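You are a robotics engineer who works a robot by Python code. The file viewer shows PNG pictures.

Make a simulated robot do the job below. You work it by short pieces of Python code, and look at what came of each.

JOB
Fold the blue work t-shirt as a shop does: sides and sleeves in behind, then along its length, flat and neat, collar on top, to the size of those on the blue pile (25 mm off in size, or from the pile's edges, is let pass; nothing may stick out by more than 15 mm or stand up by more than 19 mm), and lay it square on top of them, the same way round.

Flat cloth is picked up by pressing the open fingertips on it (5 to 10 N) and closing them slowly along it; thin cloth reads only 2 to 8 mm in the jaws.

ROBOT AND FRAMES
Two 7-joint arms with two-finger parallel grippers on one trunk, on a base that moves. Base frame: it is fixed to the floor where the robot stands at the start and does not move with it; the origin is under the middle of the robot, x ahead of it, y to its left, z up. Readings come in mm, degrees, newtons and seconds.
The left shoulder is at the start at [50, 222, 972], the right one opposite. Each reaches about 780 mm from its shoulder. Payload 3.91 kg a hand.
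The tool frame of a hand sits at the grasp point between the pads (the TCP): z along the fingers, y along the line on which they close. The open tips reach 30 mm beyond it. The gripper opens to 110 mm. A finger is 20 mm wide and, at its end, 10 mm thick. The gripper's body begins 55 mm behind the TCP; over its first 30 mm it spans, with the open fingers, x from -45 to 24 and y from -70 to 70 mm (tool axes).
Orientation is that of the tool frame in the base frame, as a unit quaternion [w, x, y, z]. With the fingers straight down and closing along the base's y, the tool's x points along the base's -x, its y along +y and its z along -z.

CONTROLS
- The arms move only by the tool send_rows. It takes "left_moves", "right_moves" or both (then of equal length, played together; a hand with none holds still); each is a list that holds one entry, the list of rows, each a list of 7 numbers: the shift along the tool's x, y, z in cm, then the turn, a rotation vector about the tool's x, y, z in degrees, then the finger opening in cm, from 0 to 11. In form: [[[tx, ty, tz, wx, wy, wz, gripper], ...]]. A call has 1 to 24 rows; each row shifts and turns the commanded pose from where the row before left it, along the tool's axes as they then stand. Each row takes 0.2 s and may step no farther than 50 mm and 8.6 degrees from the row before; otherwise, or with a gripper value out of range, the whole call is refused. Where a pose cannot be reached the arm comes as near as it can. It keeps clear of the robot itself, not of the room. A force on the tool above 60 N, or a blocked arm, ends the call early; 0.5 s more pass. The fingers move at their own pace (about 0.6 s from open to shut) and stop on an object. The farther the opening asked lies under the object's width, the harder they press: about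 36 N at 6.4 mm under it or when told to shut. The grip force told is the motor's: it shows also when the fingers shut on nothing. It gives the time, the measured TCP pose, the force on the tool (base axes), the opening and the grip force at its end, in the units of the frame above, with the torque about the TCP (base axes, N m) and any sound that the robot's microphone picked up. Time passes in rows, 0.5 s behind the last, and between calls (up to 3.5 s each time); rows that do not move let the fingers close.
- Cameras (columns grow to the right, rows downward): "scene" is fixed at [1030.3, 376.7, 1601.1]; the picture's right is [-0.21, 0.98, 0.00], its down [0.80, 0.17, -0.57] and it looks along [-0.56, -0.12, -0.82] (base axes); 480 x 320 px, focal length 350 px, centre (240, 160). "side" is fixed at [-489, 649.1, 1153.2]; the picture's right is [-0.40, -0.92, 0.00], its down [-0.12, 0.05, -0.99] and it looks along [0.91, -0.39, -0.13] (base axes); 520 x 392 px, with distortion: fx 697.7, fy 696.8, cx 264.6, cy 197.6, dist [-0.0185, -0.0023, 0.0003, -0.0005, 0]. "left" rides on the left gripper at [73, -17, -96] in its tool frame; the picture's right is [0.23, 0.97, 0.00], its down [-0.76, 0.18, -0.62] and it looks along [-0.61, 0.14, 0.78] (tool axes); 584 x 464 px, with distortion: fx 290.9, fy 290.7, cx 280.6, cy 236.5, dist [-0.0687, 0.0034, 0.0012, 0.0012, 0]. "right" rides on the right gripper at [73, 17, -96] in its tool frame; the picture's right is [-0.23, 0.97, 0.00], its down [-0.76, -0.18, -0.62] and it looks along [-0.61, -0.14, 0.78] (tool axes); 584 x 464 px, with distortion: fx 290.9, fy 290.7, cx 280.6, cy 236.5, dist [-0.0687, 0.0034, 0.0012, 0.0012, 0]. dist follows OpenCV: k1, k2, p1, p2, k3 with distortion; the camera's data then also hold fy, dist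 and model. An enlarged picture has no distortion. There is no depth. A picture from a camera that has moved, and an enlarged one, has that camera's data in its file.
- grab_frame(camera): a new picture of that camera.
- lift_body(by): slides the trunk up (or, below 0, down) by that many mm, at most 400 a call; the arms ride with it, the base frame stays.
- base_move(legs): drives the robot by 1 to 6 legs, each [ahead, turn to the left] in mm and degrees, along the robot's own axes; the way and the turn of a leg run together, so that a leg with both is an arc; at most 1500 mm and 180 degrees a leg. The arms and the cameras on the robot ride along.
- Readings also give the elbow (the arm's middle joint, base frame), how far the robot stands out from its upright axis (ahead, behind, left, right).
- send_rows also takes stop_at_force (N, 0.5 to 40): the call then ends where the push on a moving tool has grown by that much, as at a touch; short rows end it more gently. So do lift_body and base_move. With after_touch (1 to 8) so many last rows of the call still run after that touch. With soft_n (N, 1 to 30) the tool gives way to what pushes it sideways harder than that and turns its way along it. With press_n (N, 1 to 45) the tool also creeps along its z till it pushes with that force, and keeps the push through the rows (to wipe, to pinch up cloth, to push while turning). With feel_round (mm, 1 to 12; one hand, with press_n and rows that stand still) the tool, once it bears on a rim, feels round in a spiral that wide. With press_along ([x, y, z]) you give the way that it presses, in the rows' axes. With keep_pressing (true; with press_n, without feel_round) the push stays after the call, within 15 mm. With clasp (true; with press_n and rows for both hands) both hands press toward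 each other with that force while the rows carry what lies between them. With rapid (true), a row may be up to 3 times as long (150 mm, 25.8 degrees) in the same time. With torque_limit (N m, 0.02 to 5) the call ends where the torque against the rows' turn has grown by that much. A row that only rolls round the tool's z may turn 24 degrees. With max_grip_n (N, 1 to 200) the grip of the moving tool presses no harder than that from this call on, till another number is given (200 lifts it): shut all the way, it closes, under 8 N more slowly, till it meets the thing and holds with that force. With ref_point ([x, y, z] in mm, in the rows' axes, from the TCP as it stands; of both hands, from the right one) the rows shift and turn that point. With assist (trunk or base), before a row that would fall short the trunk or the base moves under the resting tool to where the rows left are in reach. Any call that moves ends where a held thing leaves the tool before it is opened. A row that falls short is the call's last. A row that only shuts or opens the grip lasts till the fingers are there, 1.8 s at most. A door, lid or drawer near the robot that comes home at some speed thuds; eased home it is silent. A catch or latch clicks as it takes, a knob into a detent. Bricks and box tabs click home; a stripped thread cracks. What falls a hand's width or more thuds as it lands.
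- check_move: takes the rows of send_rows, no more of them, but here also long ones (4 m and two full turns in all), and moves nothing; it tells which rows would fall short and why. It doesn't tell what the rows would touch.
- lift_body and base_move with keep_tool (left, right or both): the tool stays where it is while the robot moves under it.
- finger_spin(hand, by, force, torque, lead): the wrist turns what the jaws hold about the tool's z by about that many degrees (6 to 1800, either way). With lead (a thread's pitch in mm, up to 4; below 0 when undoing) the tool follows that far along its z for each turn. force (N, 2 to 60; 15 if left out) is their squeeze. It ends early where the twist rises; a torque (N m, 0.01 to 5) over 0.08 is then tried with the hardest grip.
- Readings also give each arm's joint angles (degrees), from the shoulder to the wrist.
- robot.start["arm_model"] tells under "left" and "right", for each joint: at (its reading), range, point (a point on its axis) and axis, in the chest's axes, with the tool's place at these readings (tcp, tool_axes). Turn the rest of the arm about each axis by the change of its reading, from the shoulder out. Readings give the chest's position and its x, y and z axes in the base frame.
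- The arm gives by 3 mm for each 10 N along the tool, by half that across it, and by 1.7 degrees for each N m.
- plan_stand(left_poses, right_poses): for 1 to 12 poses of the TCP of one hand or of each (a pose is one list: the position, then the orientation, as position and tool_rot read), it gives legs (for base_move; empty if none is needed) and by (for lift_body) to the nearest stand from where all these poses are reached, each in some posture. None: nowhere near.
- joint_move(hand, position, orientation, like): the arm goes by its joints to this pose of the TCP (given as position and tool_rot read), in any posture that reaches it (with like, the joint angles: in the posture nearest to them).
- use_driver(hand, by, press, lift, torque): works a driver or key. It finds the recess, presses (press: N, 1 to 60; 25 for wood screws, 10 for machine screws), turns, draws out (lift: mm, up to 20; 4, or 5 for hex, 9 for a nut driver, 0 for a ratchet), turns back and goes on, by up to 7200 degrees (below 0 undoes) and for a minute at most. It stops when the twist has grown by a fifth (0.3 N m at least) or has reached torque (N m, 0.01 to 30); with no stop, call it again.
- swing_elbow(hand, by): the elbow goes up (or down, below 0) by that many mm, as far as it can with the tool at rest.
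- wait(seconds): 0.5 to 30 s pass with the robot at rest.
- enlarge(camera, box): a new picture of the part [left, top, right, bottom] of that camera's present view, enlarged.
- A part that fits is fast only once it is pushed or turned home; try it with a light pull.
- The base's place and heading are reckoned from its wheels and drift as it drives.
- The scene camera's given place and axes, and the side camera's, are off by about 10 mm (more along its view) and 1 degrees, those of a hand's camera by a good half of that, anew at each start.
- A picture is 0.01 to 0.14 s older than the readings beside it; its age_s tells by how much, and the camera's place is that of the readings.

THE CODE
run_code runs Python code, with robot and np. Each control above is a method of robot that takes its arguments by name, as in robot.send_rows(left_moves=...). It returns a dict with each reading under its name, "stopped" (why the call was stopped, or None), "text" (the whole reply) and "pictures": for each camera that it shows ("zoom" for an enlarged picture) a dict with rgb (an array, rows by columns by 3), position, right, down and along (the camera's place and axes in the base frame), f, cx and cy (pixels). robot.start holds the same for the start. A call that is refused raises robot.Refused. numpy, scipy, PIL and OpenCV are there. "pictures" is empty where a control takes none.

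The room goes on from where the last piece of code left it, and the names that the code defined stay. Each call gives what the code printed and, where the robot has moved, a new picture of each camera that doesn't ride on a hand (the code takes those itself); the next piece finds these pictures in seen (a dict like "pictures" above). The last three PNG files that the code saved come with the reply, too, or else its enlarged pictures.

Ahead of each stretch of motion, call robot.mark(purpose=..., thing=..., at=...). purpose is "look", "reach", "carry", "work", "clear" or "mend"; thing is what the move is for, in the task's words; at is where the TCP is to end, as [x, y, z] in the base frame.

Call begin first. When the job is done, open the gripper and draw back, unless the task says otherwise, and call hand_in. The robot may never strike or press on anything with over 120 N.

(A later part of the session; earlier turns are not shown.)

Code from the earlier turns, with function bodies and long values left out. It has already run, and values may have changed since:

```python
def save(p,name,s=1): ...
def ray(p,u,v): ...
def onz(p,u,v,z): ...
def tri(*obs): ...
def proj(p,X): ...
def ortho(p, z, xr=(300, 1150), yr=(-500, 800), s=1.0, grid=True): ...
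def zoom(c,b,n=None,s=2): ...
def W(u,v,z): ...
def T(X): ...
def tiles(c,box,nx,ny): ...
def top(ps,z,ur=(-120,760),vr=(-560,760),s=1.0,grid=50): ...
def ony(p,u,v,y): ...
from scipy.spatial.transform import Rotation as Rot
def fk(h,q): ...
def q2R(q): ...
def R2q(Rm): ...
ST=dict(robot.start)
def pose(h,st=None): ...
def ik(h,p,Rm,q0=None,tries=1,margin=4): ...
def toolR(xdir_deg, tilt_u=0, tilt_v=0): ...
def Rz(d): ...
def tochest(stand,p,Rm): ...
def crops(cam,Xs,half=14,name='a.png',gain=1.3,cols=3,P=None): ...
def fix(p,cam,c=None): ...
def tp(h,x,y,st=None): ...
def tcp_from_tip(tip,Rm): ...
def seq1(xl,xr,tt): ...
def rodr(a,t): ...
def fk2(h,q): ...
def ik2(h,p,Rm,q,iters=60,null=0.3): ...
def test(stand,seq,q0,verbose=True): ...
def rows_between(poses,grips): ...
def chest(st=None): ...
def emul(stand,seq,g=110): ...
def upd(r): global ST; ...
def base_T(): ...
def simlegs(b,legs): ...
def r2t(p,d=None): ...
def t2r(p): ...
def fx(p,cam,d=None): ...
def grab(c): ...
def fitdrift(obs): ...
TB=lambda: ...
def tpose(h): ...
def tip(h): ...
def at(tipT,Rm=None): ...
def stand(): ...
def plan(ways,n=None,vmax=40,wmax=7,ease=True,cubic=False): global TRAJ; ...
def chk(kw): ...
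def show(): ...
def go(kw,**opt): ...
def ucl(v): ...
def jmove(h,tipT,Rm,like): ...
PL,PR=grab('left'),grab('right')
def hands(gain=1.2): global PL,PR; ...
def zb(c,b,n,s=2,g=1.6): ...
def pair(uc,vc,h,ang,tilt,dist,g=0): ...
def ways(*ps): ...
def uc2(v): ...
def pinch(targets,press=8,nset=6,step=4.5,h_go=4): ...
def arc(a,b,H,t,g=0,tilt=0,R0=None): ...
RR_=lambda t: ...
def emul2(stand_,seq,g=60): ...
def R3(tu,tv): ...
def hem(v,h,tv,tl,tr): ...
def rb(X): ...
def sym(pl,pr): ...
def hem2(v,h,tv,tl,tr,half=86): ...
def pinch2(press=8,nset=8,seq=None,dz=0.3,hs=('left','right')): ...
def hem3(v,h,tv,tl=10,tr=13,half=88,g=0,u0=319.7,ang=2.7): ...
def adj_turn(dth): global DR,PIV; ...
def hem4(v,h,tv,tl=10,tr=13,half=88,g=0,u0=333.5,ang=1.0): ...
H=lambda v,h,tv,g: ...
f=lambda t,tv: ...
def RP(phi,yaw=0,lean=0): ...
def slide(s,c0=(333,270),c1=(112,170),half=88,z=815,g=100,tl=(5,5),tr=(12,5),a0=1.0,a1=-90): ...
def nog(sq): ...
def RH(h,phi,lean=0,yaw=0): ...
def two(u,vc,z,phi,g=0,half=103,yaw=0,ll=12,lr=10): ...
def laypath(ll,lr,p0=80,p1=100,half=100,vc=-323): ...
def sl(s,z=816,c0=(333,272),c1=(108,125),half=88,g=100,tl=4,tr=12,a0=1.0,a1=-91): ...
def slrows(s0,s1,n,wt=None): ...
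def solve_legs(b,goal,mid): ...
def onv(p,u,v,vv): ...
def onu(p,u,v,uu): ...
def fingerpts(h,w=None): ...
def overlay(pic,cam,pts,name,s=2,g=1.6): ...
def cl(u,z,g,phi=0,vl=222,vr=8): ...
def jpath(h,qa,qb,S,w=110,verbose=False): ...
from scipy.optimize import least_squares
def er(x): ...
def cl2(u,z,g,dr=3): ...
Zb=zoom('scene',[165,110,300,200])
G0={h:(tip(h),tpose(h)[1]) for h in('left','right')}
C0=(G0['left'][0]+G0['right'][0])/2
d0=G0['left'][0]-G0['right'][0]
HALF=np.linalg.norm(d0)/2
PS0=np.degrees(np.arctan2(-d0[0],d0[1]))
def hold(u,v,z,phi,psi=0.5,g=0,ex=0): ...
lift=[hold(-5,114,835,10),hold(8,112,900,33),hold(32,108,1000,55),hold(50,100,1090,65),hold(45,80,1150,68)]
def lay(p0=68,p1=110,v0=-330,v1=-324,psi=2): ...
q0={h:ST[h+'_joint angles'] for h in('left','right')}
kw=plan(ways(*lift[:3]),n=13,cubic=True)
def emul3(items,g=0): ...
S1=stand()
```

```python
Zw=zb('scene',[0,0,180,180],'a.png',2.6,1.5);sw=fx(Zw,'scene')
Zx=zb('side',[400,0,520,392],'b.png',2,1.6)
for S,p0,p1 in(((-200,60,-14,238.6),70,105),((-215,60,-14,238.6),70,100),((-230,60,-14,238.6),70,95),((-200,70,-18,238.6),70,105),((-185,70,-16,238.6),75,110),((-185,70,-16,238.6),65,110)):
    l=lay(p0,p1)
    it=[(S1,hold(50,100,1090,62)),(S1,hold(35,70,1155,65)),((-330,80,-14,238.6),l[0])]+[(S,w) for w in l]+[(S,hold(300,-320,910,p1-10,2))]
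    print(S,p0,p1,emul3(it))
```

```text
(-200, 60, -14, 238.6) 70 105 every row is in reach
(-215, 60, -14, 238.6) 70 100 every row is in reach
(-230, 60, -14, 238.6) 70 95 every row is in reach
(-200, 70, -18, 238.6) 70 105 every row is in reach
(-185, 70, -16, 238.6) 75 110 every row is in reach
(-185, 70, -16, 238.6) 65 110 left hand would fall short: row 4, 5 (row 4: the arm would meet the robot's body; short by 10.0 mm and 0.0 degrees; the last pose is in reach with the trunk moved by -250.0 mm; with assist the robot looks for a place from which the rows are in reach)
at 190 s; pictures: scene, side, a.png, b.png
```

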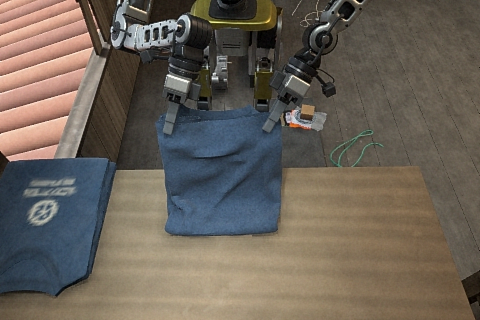

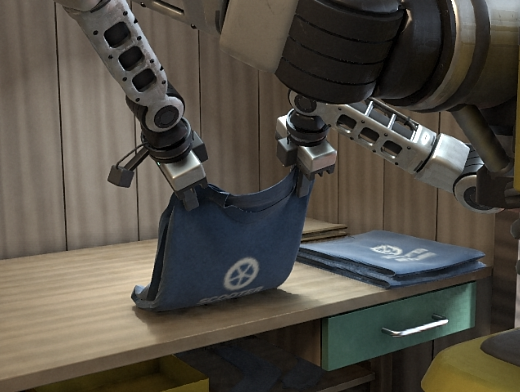

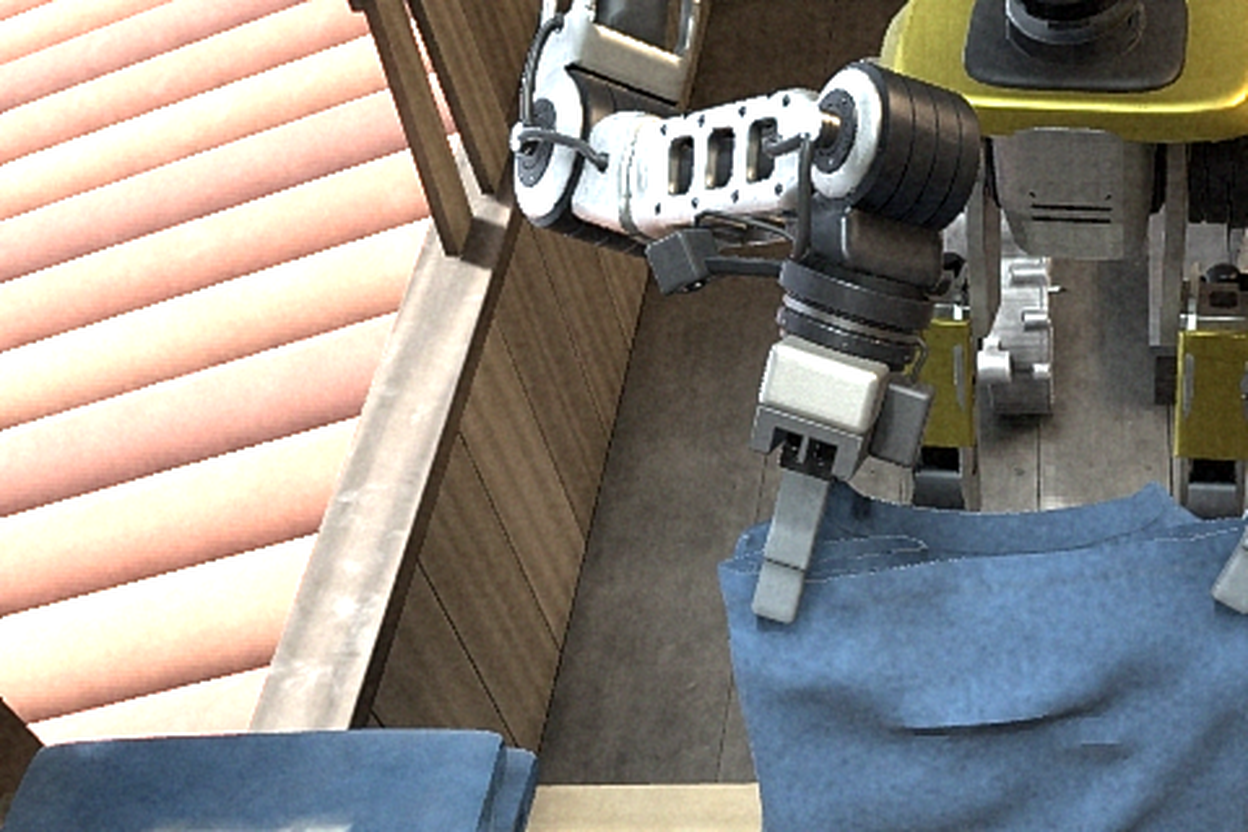

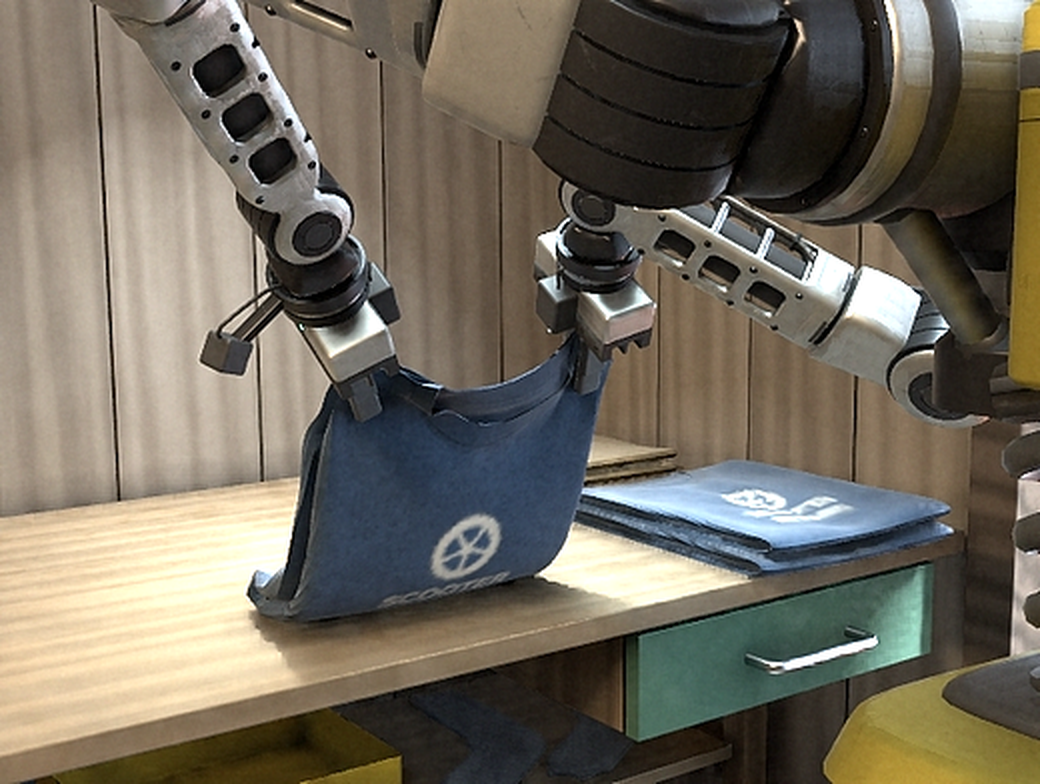

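```python
print([T(onz(sw,a/2.6,b/2.6,0)).round() for a,b in((541,755),(590,520),(645,265))])
for a,b in((350,725),(490,270),(45,742),(0,700)): print(onv(sw,a/2.6,b/2.6,-540),onv(sw,a/2.6,b/2.6,-525))
b=stand()
for leg in((343,-12.0),(345,-11.0),(338,-12.0)):
    e=simlegs(b[:3],[leg]);S=(*e,238.6)
    for p0,p1 in((72,105),(72,112)):
        l=lay(p0,p1)
        it=[(S1,hold(50,100,1090,62)),(S1,hold(25,60,1155,68)),((-330,80,-14,238.6),l[0])]+[(S,w) for w in l]+[(S,hold(300,-320,910,p1-10,2))]
        print(leg,e.round(1),p0,p1,emul3(it))
```

```text
[array([-574., -526.,    0.]), array([-955., -533.,    0.]), array([-1478.,  -540.,     0.])]
[-338.2 -540.   394.2] [-319.6 -525.   420.1]
[-968.5 -540.   402. ] [-936.4 -525.   427.7]
[ -82.  -540.   735.3] [ -68.9 -525.   753.9]
[ -79.5 -540.   785.4] [ -66.4 -525.   802.9]
(343, -12.0) [-197.7   77.9  -17.1] 72 105 every row is in reach
(343, -12.0) [-197.7   77.9  -17.1] 72 112 right hand would fall short: row 9, 10 (row 9: the arm is stretched; short by 19.0 mm and 2.0 degrees; no clear posture reaches the last pose from here; it does with the base 100.0 mm ahead and 0.0 to the left; it does with the tool turned by [14.0, -25.0, 9.0] degrees about the base axes; with assist the robot looks for a place from which the rows are in reach)
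(345, -11.0) [-195.1   80.4  -16.1] 72 105 every row is in reach
(345, -11.0) [-195.1   80.4  -16.1] 72 112 right hand would fall short: row 9, 10 (row 9: the arm is stretched; short by 16.0 mm and 2.0 degrees; no clear posture reaches the last pose from here; it does with the base 100.0 mm ahead and 0.0 to the left; it does with the tool turned by [14.0, -25.0, 9.0] degrees about the base axes; with assist the robot looks for a place from which the rows are in reach)
(338, -12.0) [-202.6   78.8  -17.1] 72 105 right hand would fall short: row 9 (row 9: the arm is stretched; short by 5.0 mm and 0.0 degrees; another posture of the arm reaches the last pose; with assist the robot looks for a place from which the rows are in reach)
(338, -12.0) [-202.6   78.8  -17.1] 72 112 right hand would fall short: row 9, 10 (row 9: the arm is stretched; short by 24.0 mm and 3.0 degrees; no clear posture reaches the last pose from here; it does with the base 100.0 mm ahead and 0.0 to the left; it does with the tool turned by [14.0, -25.0, 9.0] degrees about the base axes; with assist the robot looks for a place from which the rows are in reach)
at 190 s; pictures: scene, side
```

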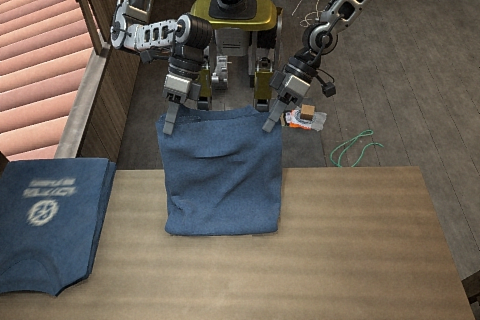

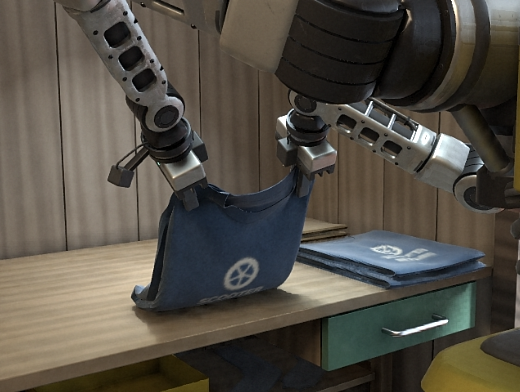

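```python
S3=(-186,70,-14.5,238.6)
legs=solve_legs(stand()[:3],np.array(S3[:3]),[178,-12,178]);print(legs,simlegs(stand()[:3],legs[:1]).round(1),simlegs(stand()[:3],legs).round(1))
def rel(S_from,S_to,u,v,psi):
    x=Rz(-S_from[2])@np.array([u-S_from[0],v-S_from[1],0]);y=Rz(S_to[2])@x
    return y[0]+S_to[0],y[1]+S_to[1],psi-S_from[2]+S_to[2]
cu,cv_,cp=rel(S3,stand(),-18,-328,2);print(cu,cv_,cp)
for p0 in(72,76,80):
    l=lay(p0,106)
    it=[(S1,hold(50,104,1085,63)),(S1,hold(25,75,1150,68,1.5)),(S1,hold(-120,-70,1168,72,6)),(S1,hold(cu,cv_,1168,p0,cp))]+[(S3,w) for w in l]+[(S3,hold(300,-320,910,95,2))]
    print(p0,emul3(it))
```

```text
[[178, -9.1], [178, -0.3]] [-358.4  114.   -14.2] [-186.    69.9  -14.5]
-302.95214387786353 -221.4169586629813 11.4
72 every row is in reach
76 every row is in reach
80 right hand would fall short: row 4, 5 (row 4: joint 6 at its end (1 is at the shoulder); short by 41.0 mm and 2.0 degrees; another posture of the arm reaches the last pose; with assist the robot looks for a place from which the rows are in reach)
at 190 s; pictures: scene, side
```

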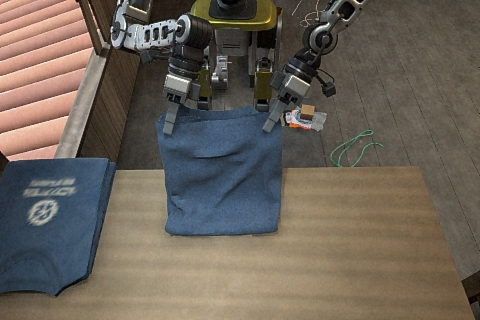

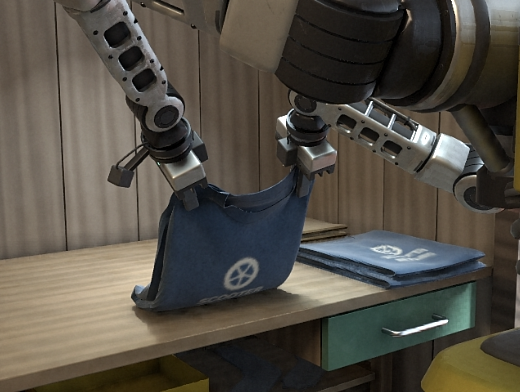

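```python
w=ways(hold(48,104,1080,63),hold(25,75,1150,68,1.5),hold(-120,-70,1168,72,6),hold(cu+6,cv_,1168,73,cp))
kw=plan(w,n=24,vmax=30,cubic=True)
print(np.array([(a[0]+b[0])/2 for a,b in zip(TRAJ['left'],TRAJ['right'])]).round())
print([round(float(np.linalg.norm(a[0]-b[0])),1) for a,b in zip(TRAJ['left'],TRAJ['right'])])
t=robot.check_move(**kw)['text'];print(t)
if 'every row' in t:
    go(kw)
    hands(1.4)
```

```text
left rows 24 max step 31 mm 2.7 deg
right rows 24 max step 29 mm 2.6 deg
[[ 3.600e+01  1.090e+02  1.011e+03]
 [ 4.200e+01  1.090e+02  1.031e+03]
 [ 4.700e+01  1.070e+02  1.058e+03]
 [ 4.800e+01  1.030e+02  1.084e+03]
 [ 4.300e+01  9.600e+01  1.111e+03]
 [ 3.400e+01  8.500e+01  1.135e+03]
 [ 2.100e+01  7.100e+01  1.154e+03]
 [ 7.000e+00  5.600e+01  1.168e+03]
 [-1.000e+01  3.800e+01  1.176e+03]
 [-2.900e+01  1.900e+01  1.179e+03]
 [-4.800e+01 -1.000e+00  1.179e+03]
 [-6.900e+01 -2.100e+01  1.177e+03]
 [-9.000e+01 -4.100e+01  1.173e+03]
 [-1.110e+02 -6.200e+01  1.169e+03]
 [-1.320e+02 -8.100e+01  1.166e+03]
 [-1.530e+02 -1.000e+02  1.164e+03]
 [-1.740e+02 -1.180e+02  1.163e+03]
 [-1.940e+02 -1.360e+02  1.162e+03]
 [-2.140e+02 -1.530e+02  1.163e+03]
 [-2.340e+02 -1.700e+02  1.163e+03]
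 [-2.540e+02 -1.860e+02  1.165e+03]
 [-2.730e+02 -2.020e+02  1.166e+03]
 [-2.890e+02 -2.150e+02  1.167e+03]
 [-2.970e+02 -2.210e+02  1.168e+03]]
[217.2, 217.4, 217.6, 217.8, 217.8, 217.8, 217.7, 217.7, 217.7, 217.7, 217.7, 217.7, 217.7, 217.7, 217.7, 217.7, 217.7, 217.7, 217.7, 217.7, 217.7, 217.7, 217.7, 217.7]
every row is in reach
TEXT ["left joints allow a turn about the tool's z of: [220.0, -30.0]", "right joints allow a turn about the tool's z of: [250.0, -90.0]"]
left tip [-318.2 -114.2 1169.5] z-axis [ 0.34 -0.45 -0.82] w 7.7 gf 14.5 F [-1.5  0.9 -2.3] q [133.5, -16.1, -84.2, 100.1, 95.6, -65.3, 47.3] elbow [-273.  241. 1405.]
right tip [-275.9 -328.5 1167.9] z-axis [ 0.34 -0.26 -0.9 ] w 7.9 gf 33.2 F [ 3.9 -0.4  0. ] q [109.2, 100.5, -68.9, 128.7, 90.0, -110.3, -79.9] elbow [-566. -374. 1205.]
stand [-533.9  143.7   -5.1  237.9] t 196.3 stopped None
at 196 s; pictures: scene, side, a.png, b.png
```

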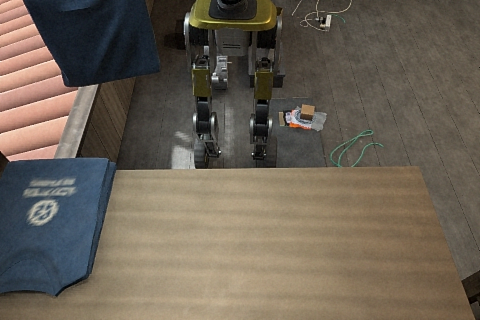

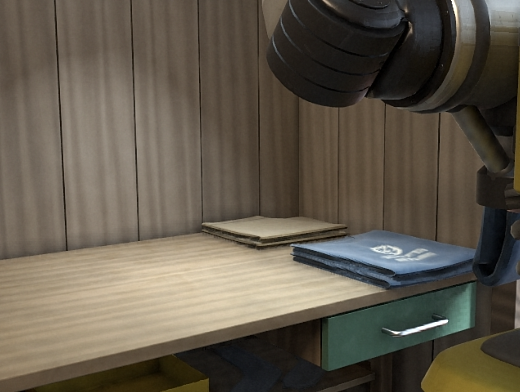

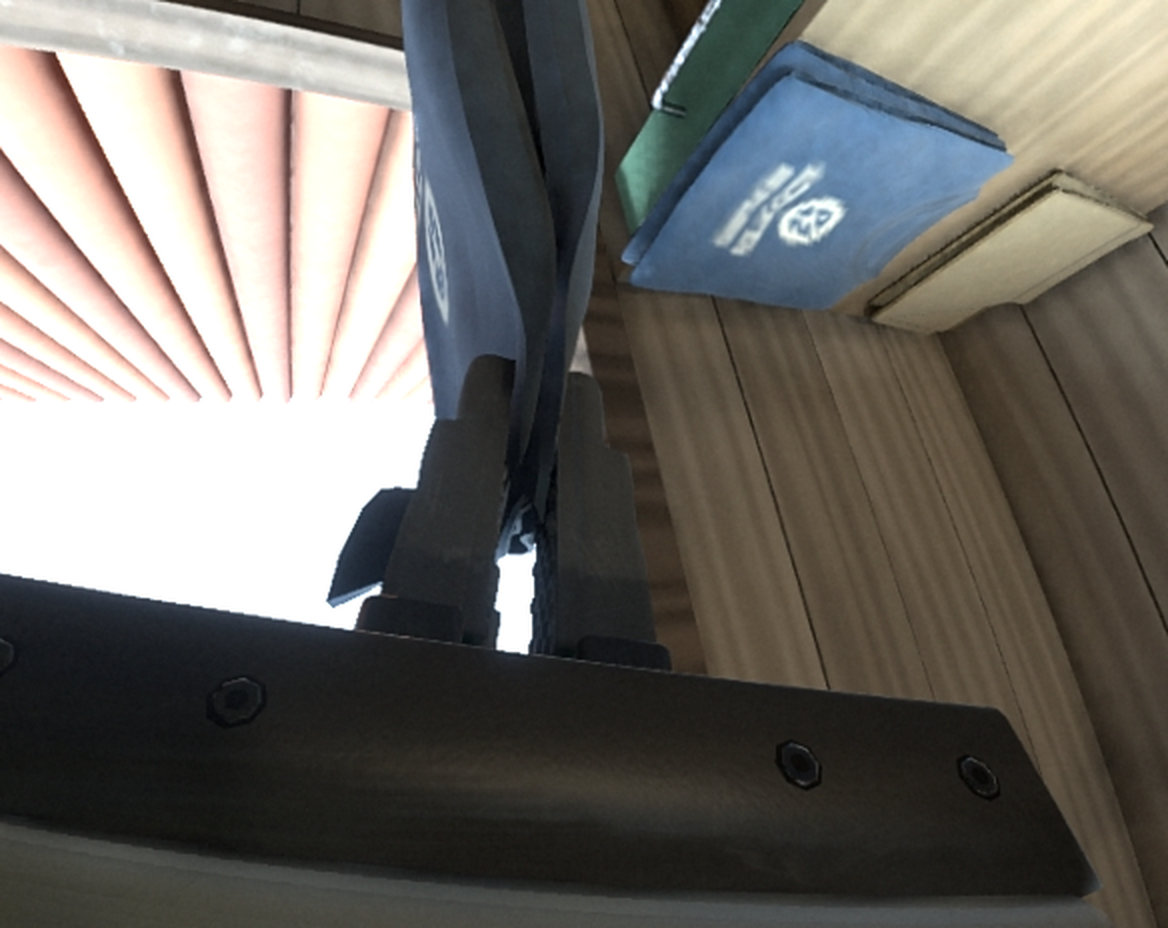

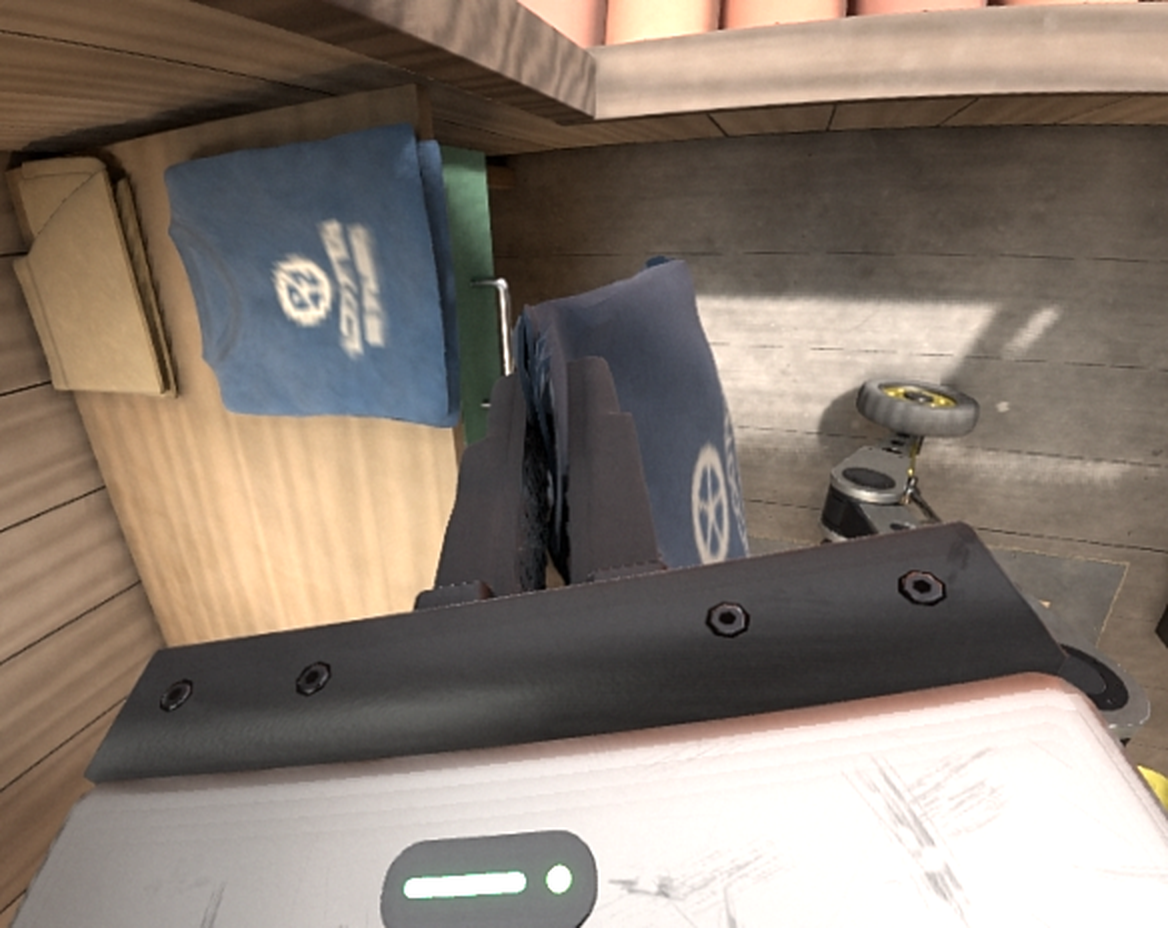

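```python
Rr=fx(PR,'right');L=fx(PL,'left')
print('table right corner',T(onz(Rr,415/2,85/2,798)).round())
sc=fx(grab('scene'),'scene')
for a,b in((595,122),(592,52),(540,25),(410,85),(200,25)):
    print((a,b),[onv(Rr,a/2,b/2,v) for v in(-505,-520)])
for n,a,b in(('near-left',(445,424),(790,68)),('near-right',(413,127),(632,282)),('far-left',(228,408),(1012,158)),('far-right',(166,172),(830,308))):
    X,e=tri((Rr,a[0]/2,a[1]/2),(L,b[0]/2,b[1]/2));print(n,T(X).round(),e,T(onz(Rr,a[0]/2,a[1]/2,835)).round())
zb('right',[60,40,260,230],'a.png',1.8,1.2)
zb('side',[440,180,520,300],'b.png',2,2.0)
Zh=zb('scene',[0,0,180,120],'c.png',2.4,2.2)
```

```text
table right corner [  -3. -494.  798.]
(595, 122) [array([ -46.1, -505. ,  411.1]), array([ -14. , -520. ,  309.8])]
(592, 52) [array([-158.2, -505. ,  769.1]), array([-138.8, -520. ,  708.4])]
(540, 25) [array([-148.3, -505. ,  856.7]), array([-127.8, -520. ,  805.9])]
(410, 85) [array([  31.1, -505. ,  753.6]), array([  72. , -520. ,  691.1])]
(200, 25) [array([  29.3, -505. ,  989.2]), array([  69.9, -520. ,  953.4])]
near-left [ -19. -189.  832.] [1.6, 1.6] [ -19. -190.  835.]
near-right [ -19. -454.  836.] [2.1, 2.1] [ -21. -454.  835.]
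far-left [ 289. -186.  835.] [0.2, 0.2] [ 289. -186.  835.]
far-right [ 295. -448.  838.] [2.0, 2.0] [ 296. -449.  835.]
at 197 s; pictures: a.png, b.png, c.png
```

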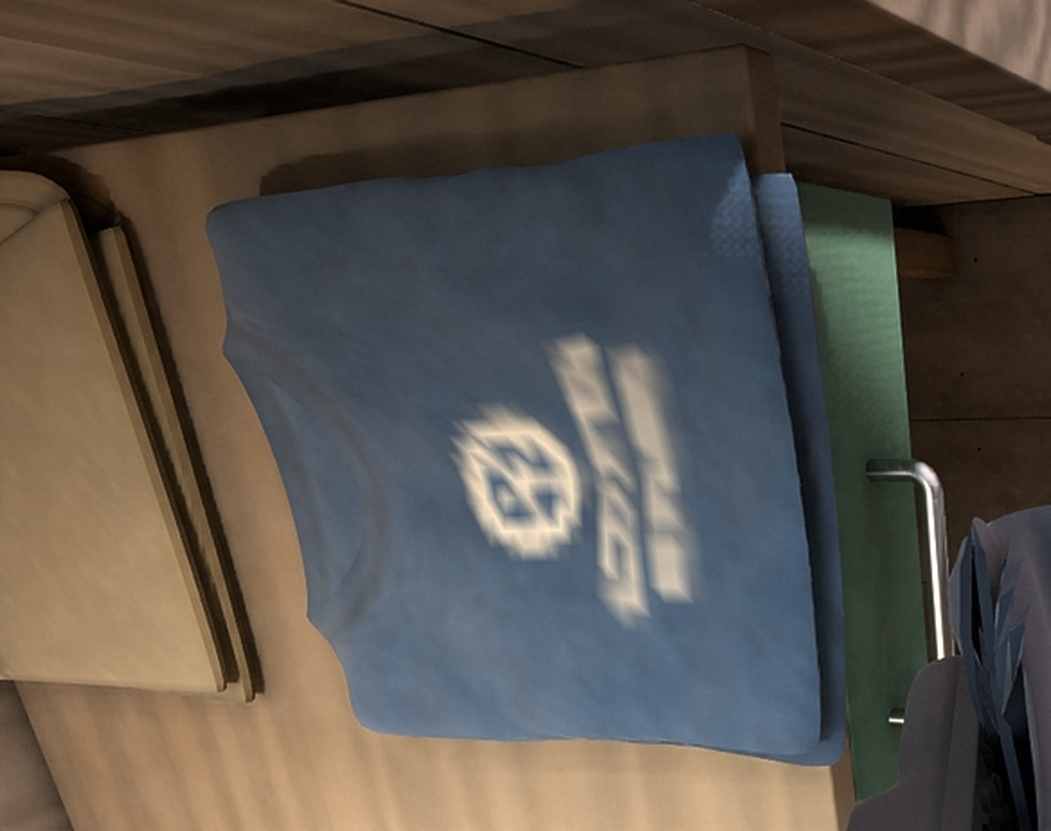

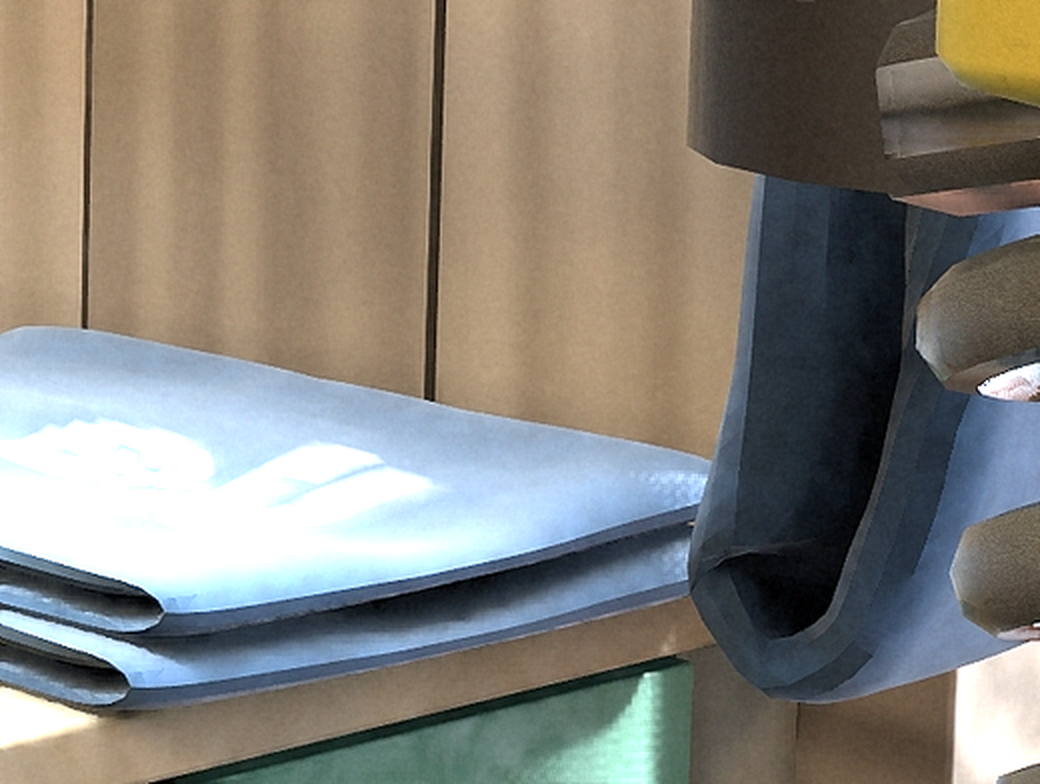

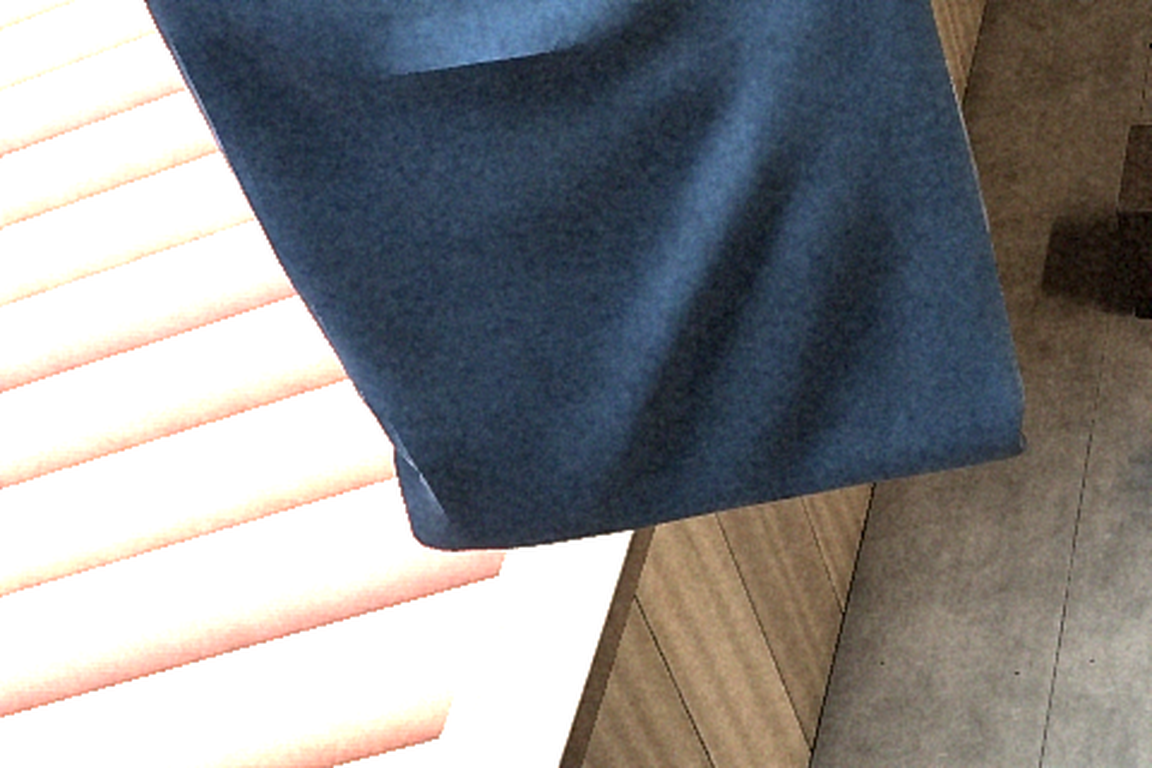

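```python
sb=fx(Zb,'scene');Rh=RH('right',0,18);tcp=np.array([-14.2,12.1,819.3])-30*Rh[:,2]
for px in((80,80),(130,152),(132,46),(165,100)):
    print(px,[ (Rh.T@(T(onz(sb,px[0]/2.5,px[1]/2.5,z))-tcp)).round() for z in(800,820,840)])
al=np.array([-0.61,-0.14,0.78]);ri=np.array([-0.23,0.97,0]);dn=np.array([-0.76,-0.18,-0.62])
CUBE=np.array([np.array([73,17,-96])-al*(a)+ri*r+dn*d for a in(0,28) for r in(-14,14) for d in(-14,14)]);print(CUBE.round())
overlay(Zb,'scene',[tcp+Rh@c for c in CUBE],'a.png',s=2.5,g=2)
def cubeT(tp_,Rm): return np.array([tp_-30*Rm[:,2]+Rm@c for c in CUBE])
c=cubeT(*hold(-18,-328,1168,73,2)['right'][:2]);print(c.min(0).round(),c.max(0).round())
# the trim's room-side edge from three cameras
def vline(obs):
    def r(x):
        o_=[]
        for p,a,b in obs:
            o,d=ray(p,a,b);ot=T(o);dt=(T(o+d)-ot)[:2];dt/=np.linalg.norm(dt);w=x-ot[:2];o_.append(w[0]*dt[1]-w[1]*dt[0])
        return np.array(o_)
    s=least_squares(r,[-50,-505]);return s.x.round(1),s.fun.round(1)
print(vline([(Rr,595/2,122/2),(Rr,400/2,62/2),(Rr,240/2,2/2),(sw,45/2.6,742/2.6),(sw,2/2.6,700/2.6)]))
zb('left',[270,100,380,345],'b.png',2,2.0)
zb('right',[80,0,330,90],'c.png',2,1.6)
```

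```text
(80, 80) [array([ 102.,   19., -114.]), array([ 91.,  -1., -99.]), array([ 81., -21., -84.])]
(130, 152) [array([ 72.,  19., -90.]), array([ 63.,  -1., -75.]), array([ 53., -21., -60.])]
(132, 46) [array([  91.,   19., -134.]), array([  81.,   -1., -118.]), array([  71.,  -21., -102.])]
(165, 100) [array([  70.,   19., -115.]), array([ 61.,  -1., -99.]), array([ 51., -21., -84.])]
[[  87.    6.  -87.]
 [  66.    1. -105.]
 [  80.   33.  -87.]
 [  59.   28. -105.]
 [ 104.   10. -109.]
 [  83.    5. -127.]
 [  98.   37. -109.]
 [  76.   32. -127.]]
[ -96. -493. 1289.] [ -59. -452. 1333.]
(array([ -44.2, -497.3]), array([-7.8,  5.6,  2.2, -0.3,  0.7]))
at 197 s; pictures: a.png, b.png, c.png
```

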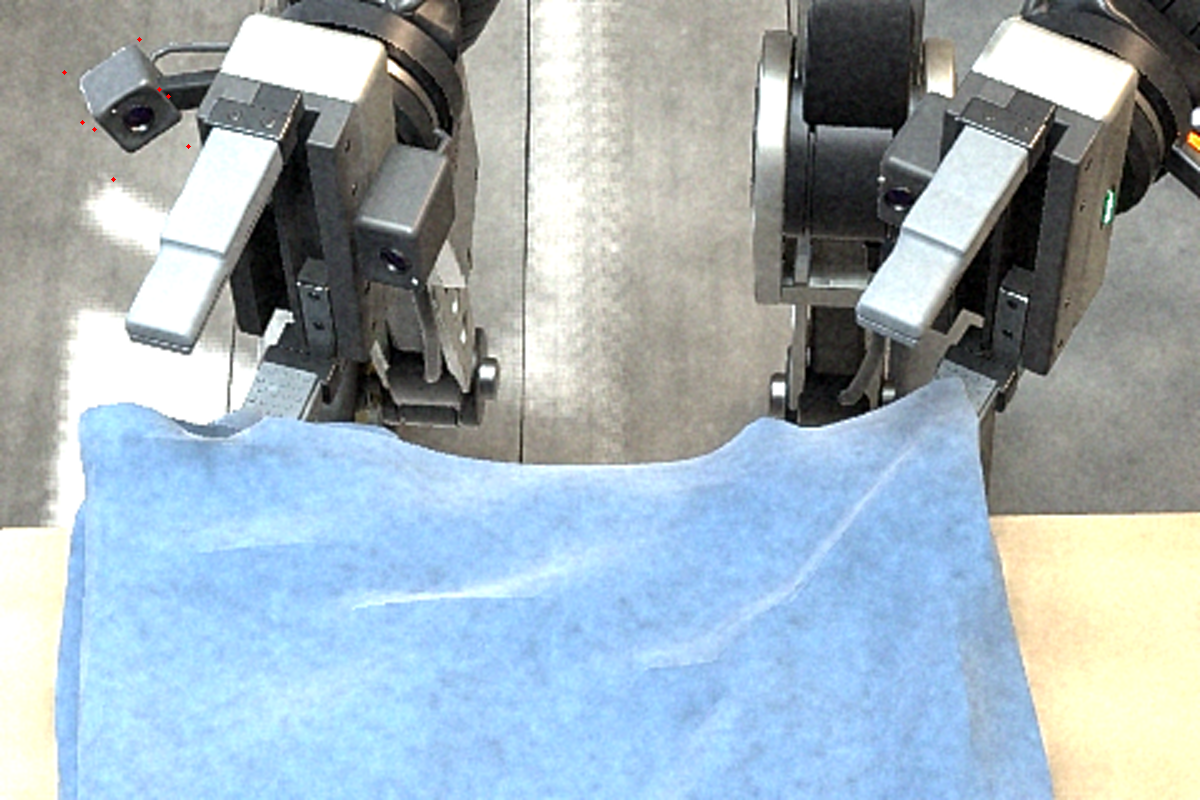

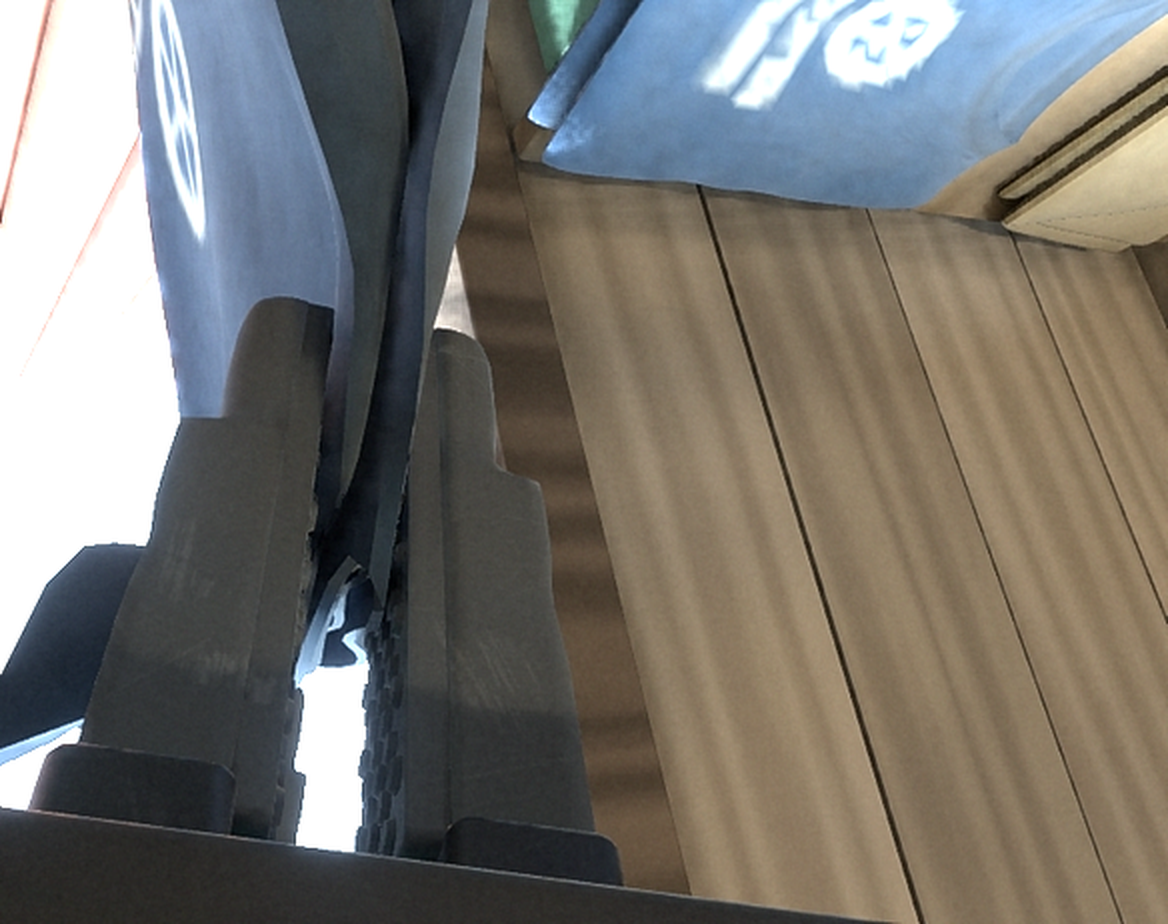

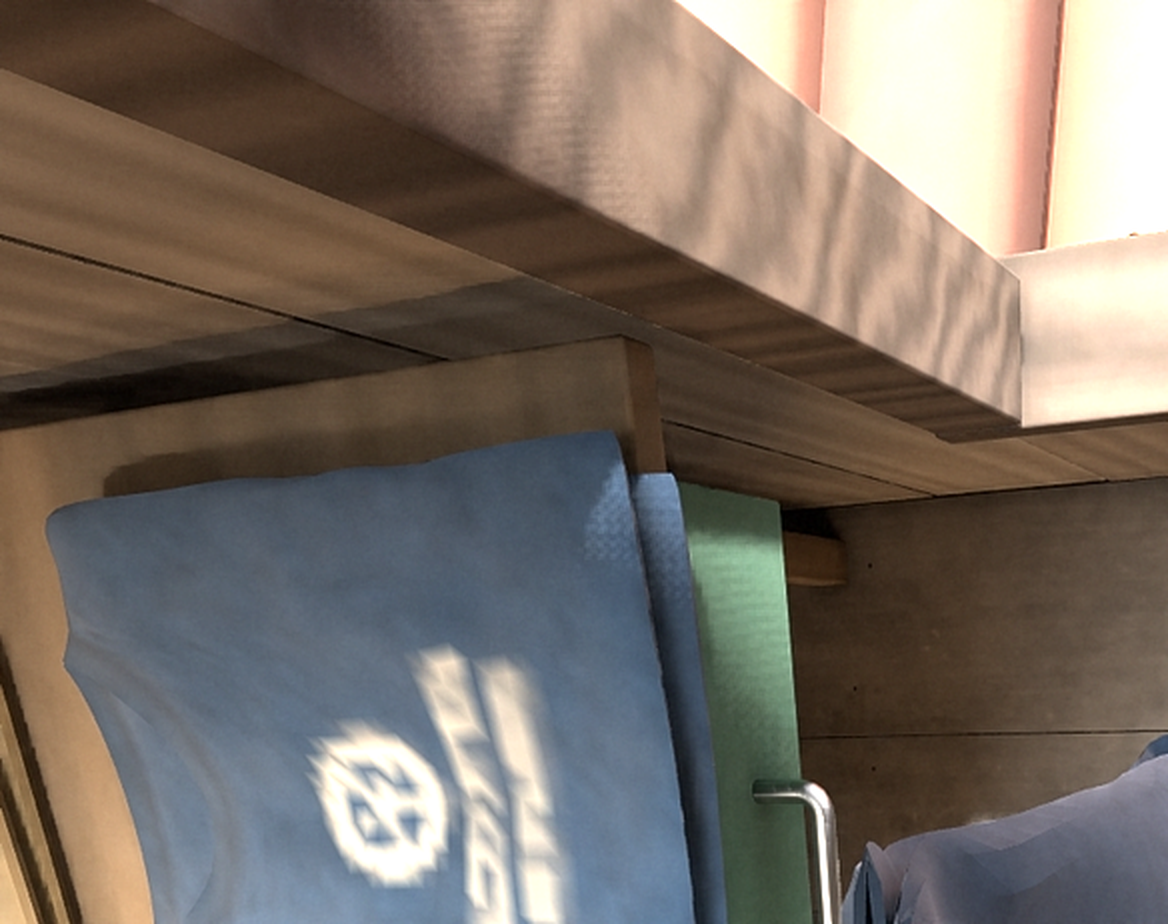

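```python
zl=fx(zoom('left',[270,100,380,345]),'left');zr=fx(zoom('right',[80,0,330,90]),'right')
print('inner edge',vline([(zr,160/2,3/2),(zr,600/2,212/2),(zr,1022/2,427/2),(zl,453/2,245/2),(zl,475/2,335/2)]))
print('outer edge',vline([(zr,2/2,70/2),(zr,520/2,273/2),(zr,945/2,441/2),(zl,521/2,180/2),(zl,600/2,520/2),(zl,690/2,890/2)]))
print('floor line',[T(onz(zr,a/2,b/2,0)).round() for a,b in((790,510),(1160,478))])
print('table end',[T(onz(zr,a/2,b/2,798)).round() for a,b in((622,337),(300,390),(5,432))])
print('pile right',[T(onz(zr,a/2,b/2,835)).round() for a,b in((612,433),(430,462),(230,479),(52,513))])
print('cam',T(zr['position']).round())
```

```text
inner edge (array([ -65.3, -501.9]), array([-0.3, -1.5,  1.8, -0.8,  0.8]))
outer edge (array([  -5.4, -502.5]), array([-1. , -0.5,  1.5,  1. , -0.7, -0.2]))
floor line [array([ 333., -521.,    0.]), array([ -50., -519.,    0.])]
table end [array([  -4., -495.,  798.]), array([ 166., -494.,  798.]), array([ 359., -495.,  798.])]
pile right [array([ -18., -457.,  835.]), array([  70., -454.,  835.]), array([ 179., -457.,  835.]), array([ 293., -452.,  835.])]
cam [-329. -372. 1305.]
at 197 s; pictures: 412_zoom.png, 413_zoom.png
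```

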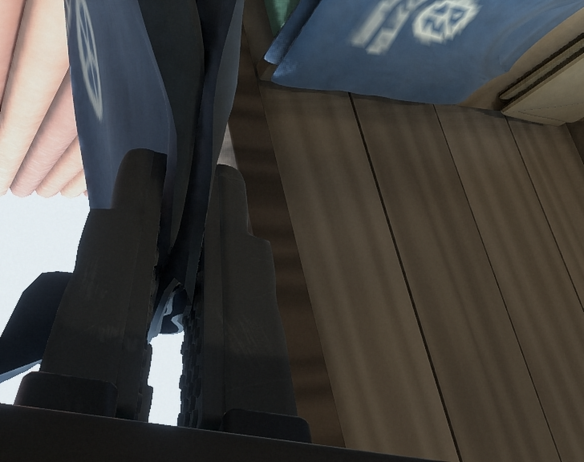

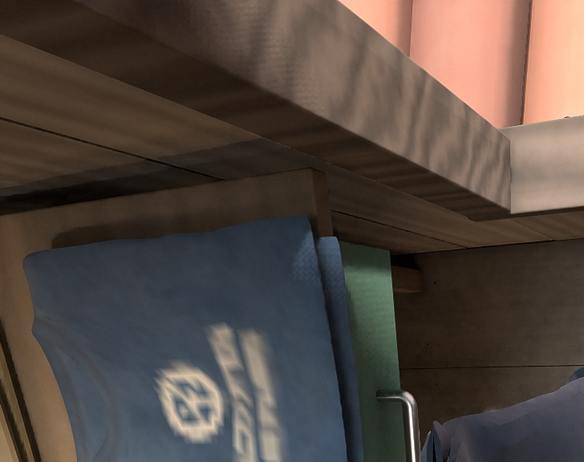

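```python
zs=fx(zoom('side',[440,180,520,300]),'side')
print('bottom left corner',[onv(zs,790/2,695/2,v) for v in(-80,-95)], 'loop sides',onv(zs,692/2,580/2,-82),onv(zs,880/2,580/2,-90))
zh=fx(Zh,'scene');print(tri((zs,790/2,695/2),(zh,1024/2.4,448/2.4)),T(tri((zs,790/2,695/2),(zh,1024/2.4,448/2.4))[0]))
def hold2(u,v,z,phi,psi,dl=0,dphi=0,g=0):
    w=hold(u,v,z,phi,psi,g);p,Rm,g=w['right']
    w['right']=(p,Rz(psi)@Rot.from_euler('y',dphi,degrees=True).as_matrix()@Rz(-psi)@Rm@Rot.from_euler('y',dl,degrees=True).as_matrix(),g);return w
def lay2(p1=105,dl=5):
    return [hold2(-14,-323,1135,72,2,dl*0.7,-3),hold2(20,-327,1095,73,2,dl,-3),hold2(65,-327,1050,76,2,dl,-2),hold2(115,-327,1005,82,2,dl*.7),hold2(188,-326,935,82+(p1-82)*.55,2,dl*.3),hold2(257,-325,869,p1,2)]
for S in((-186,78,-14,238),(-180,78,-14,238),(-180,78,-12.5,238),(-192,84,-15,238),(-178,72,-13,238)):
    for p1 in(104,110):
        print(S,p1,emul3([(S,w) for w in lay2(p1)]+[(S,hold(295,-320,905,92,2))])[:150])
```

```text
bottom left corner [array([-306.1,  -80. ,  890.7]), array([-295.1,  -95. ,  885.7])] loop sides [-277.7  -82.   910.4] [-320.5  -90.   917.8]
(array([260.4, -27.7, 889. ]), [1.6, 1.6]) [-304.21515007  -80.66983349  889.        ]
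(-186, 78, -14, 238) 104 every row is in reach
(-186, 78, -14, 238) 110 every row is in reach
(-180, 78, -14, 238) 104 every row is in reach
(-180, 78, -14, 238) 110 every row is in reach
(-180, 78, -12.5, 238) 104 every row is in reach
(-180, 78, -12.5, 238) 110 every row is in reach
(-192, 84, -15, 238) 104 every row is in reach
(-192, 84, -15, 238) 110 right hand would fall short: row 6 (row 6: the arm is stretched; short by 4.0 mm and 1.0 degrees; another posture of the arm reaches the last pose; wi
(-178, 72, -13, 238) 104 every row is in reach
(-178, 72, -13, 238) 110 every row is in reach
at 197 s; pictures: scene, side, 414_zoom.png
```

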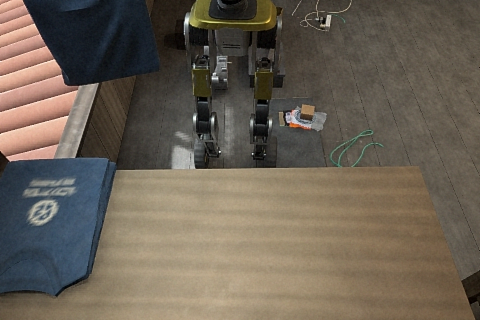

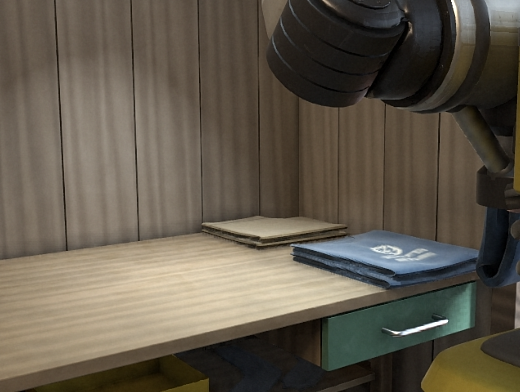

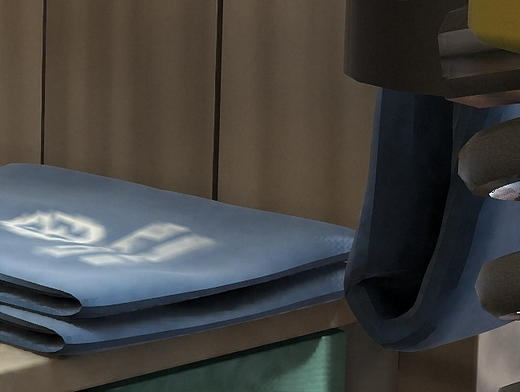

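```python
def lay2(p1=105,dl=5,u0=-28):
    return [hold2(u0,-323,1130,74,2,dl*0.7,-2),hold2(u0+18,-327,1095,76,2,dl,-2),hold2(50,-327,1050,78,2,dl,-2),hold2(108,-327,1005,82,2,dl*.7),hold2(185,-326,935,82+(p1-82)*.55,2,dl*.3),hold2(257,-325,869,p1,2)]
best=None
for S in((-192,78,-13.5,238),(-198,78,-13.5,238),(-186,78,-13.5,238),(-195,82,-14.5,238)):
    t=emul3([(S,w) for w in lay2(104)]+[(S,hold(295,-320,905,92,2))]);print(S,t[:150])
    print('  packet at',np.round(rel(stand(),S,*((tip('left')+tip('right'))/2)[:2],cp),1))
S3=(-193,78,-13.8)
legs=solve_legs(stand()[:3],np.array(S3),[175,-9,175]);print(legs, simlegs(stand()[:3],[(347,-9.6)]),simlegs(stand()[:3],[(347,-11)]))
```

```text
(-192, 78, -13.5, 238) every row is in reach
  packet at [ -11.  -317.7    3. ]
(-198, 78, -13.5, 238) every row is in reach
  packet at [ -17.  -317.7    3. ]
(-186, 78, -13.5, 238) every row is in reach
  packet at [  -5.  -317.7    3. ]
(-195, 82, -14.5, 238) every row is in reach
  packet at [ -21.  -316.8    2. ]
[[174, -7.3], [174, -1.4]] [-192.46677608   84.11036316  -14.7       ] [-193.34501402   79.9668667   -16.1       ]
at 197 s; pictures: scene, side
```

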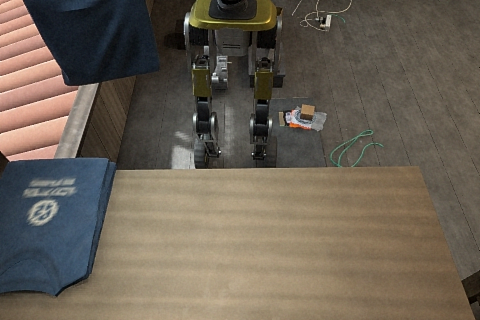

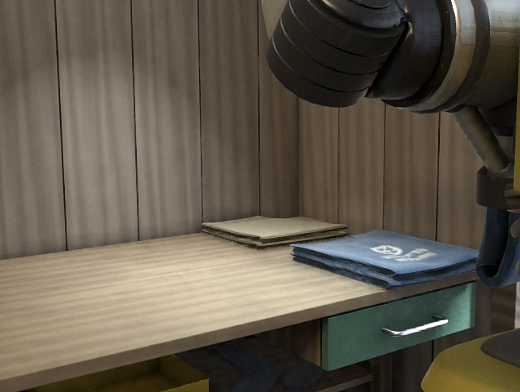

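```python
upd(robot.base_move(legs=[[174,-7.0],[174,-1.6]]));show()
hands(1.3)
```

```text
left tip [ -27.8 -207.1 1169.9] z-axis [ 0.28 -0.5  -0.82] w 7.7 gf 14.5 F [-1.5  2.1 -3. ] q [133.7, -16.1, -84.2, 100.2, 95.5, -65.4, 47.4] elbow [  71.  137. 1405.]
right tip [ -18.6 -425.3 1167.7] z-axis [ 0.3  -0.31 -0.9 ] w 7.9 gf 33.1 F [ 1.8 -1.3  0.1] q [109.2, 100.6, -69.0, 128.8, 90.0, -110.2, -80.0] elbow [-313. -426. 1205.]
stand [-201.9   80.5  -13.9  237.9] t 200.2 stopped None
at 200 s; pictures: scene, side, a.png, b.png
```

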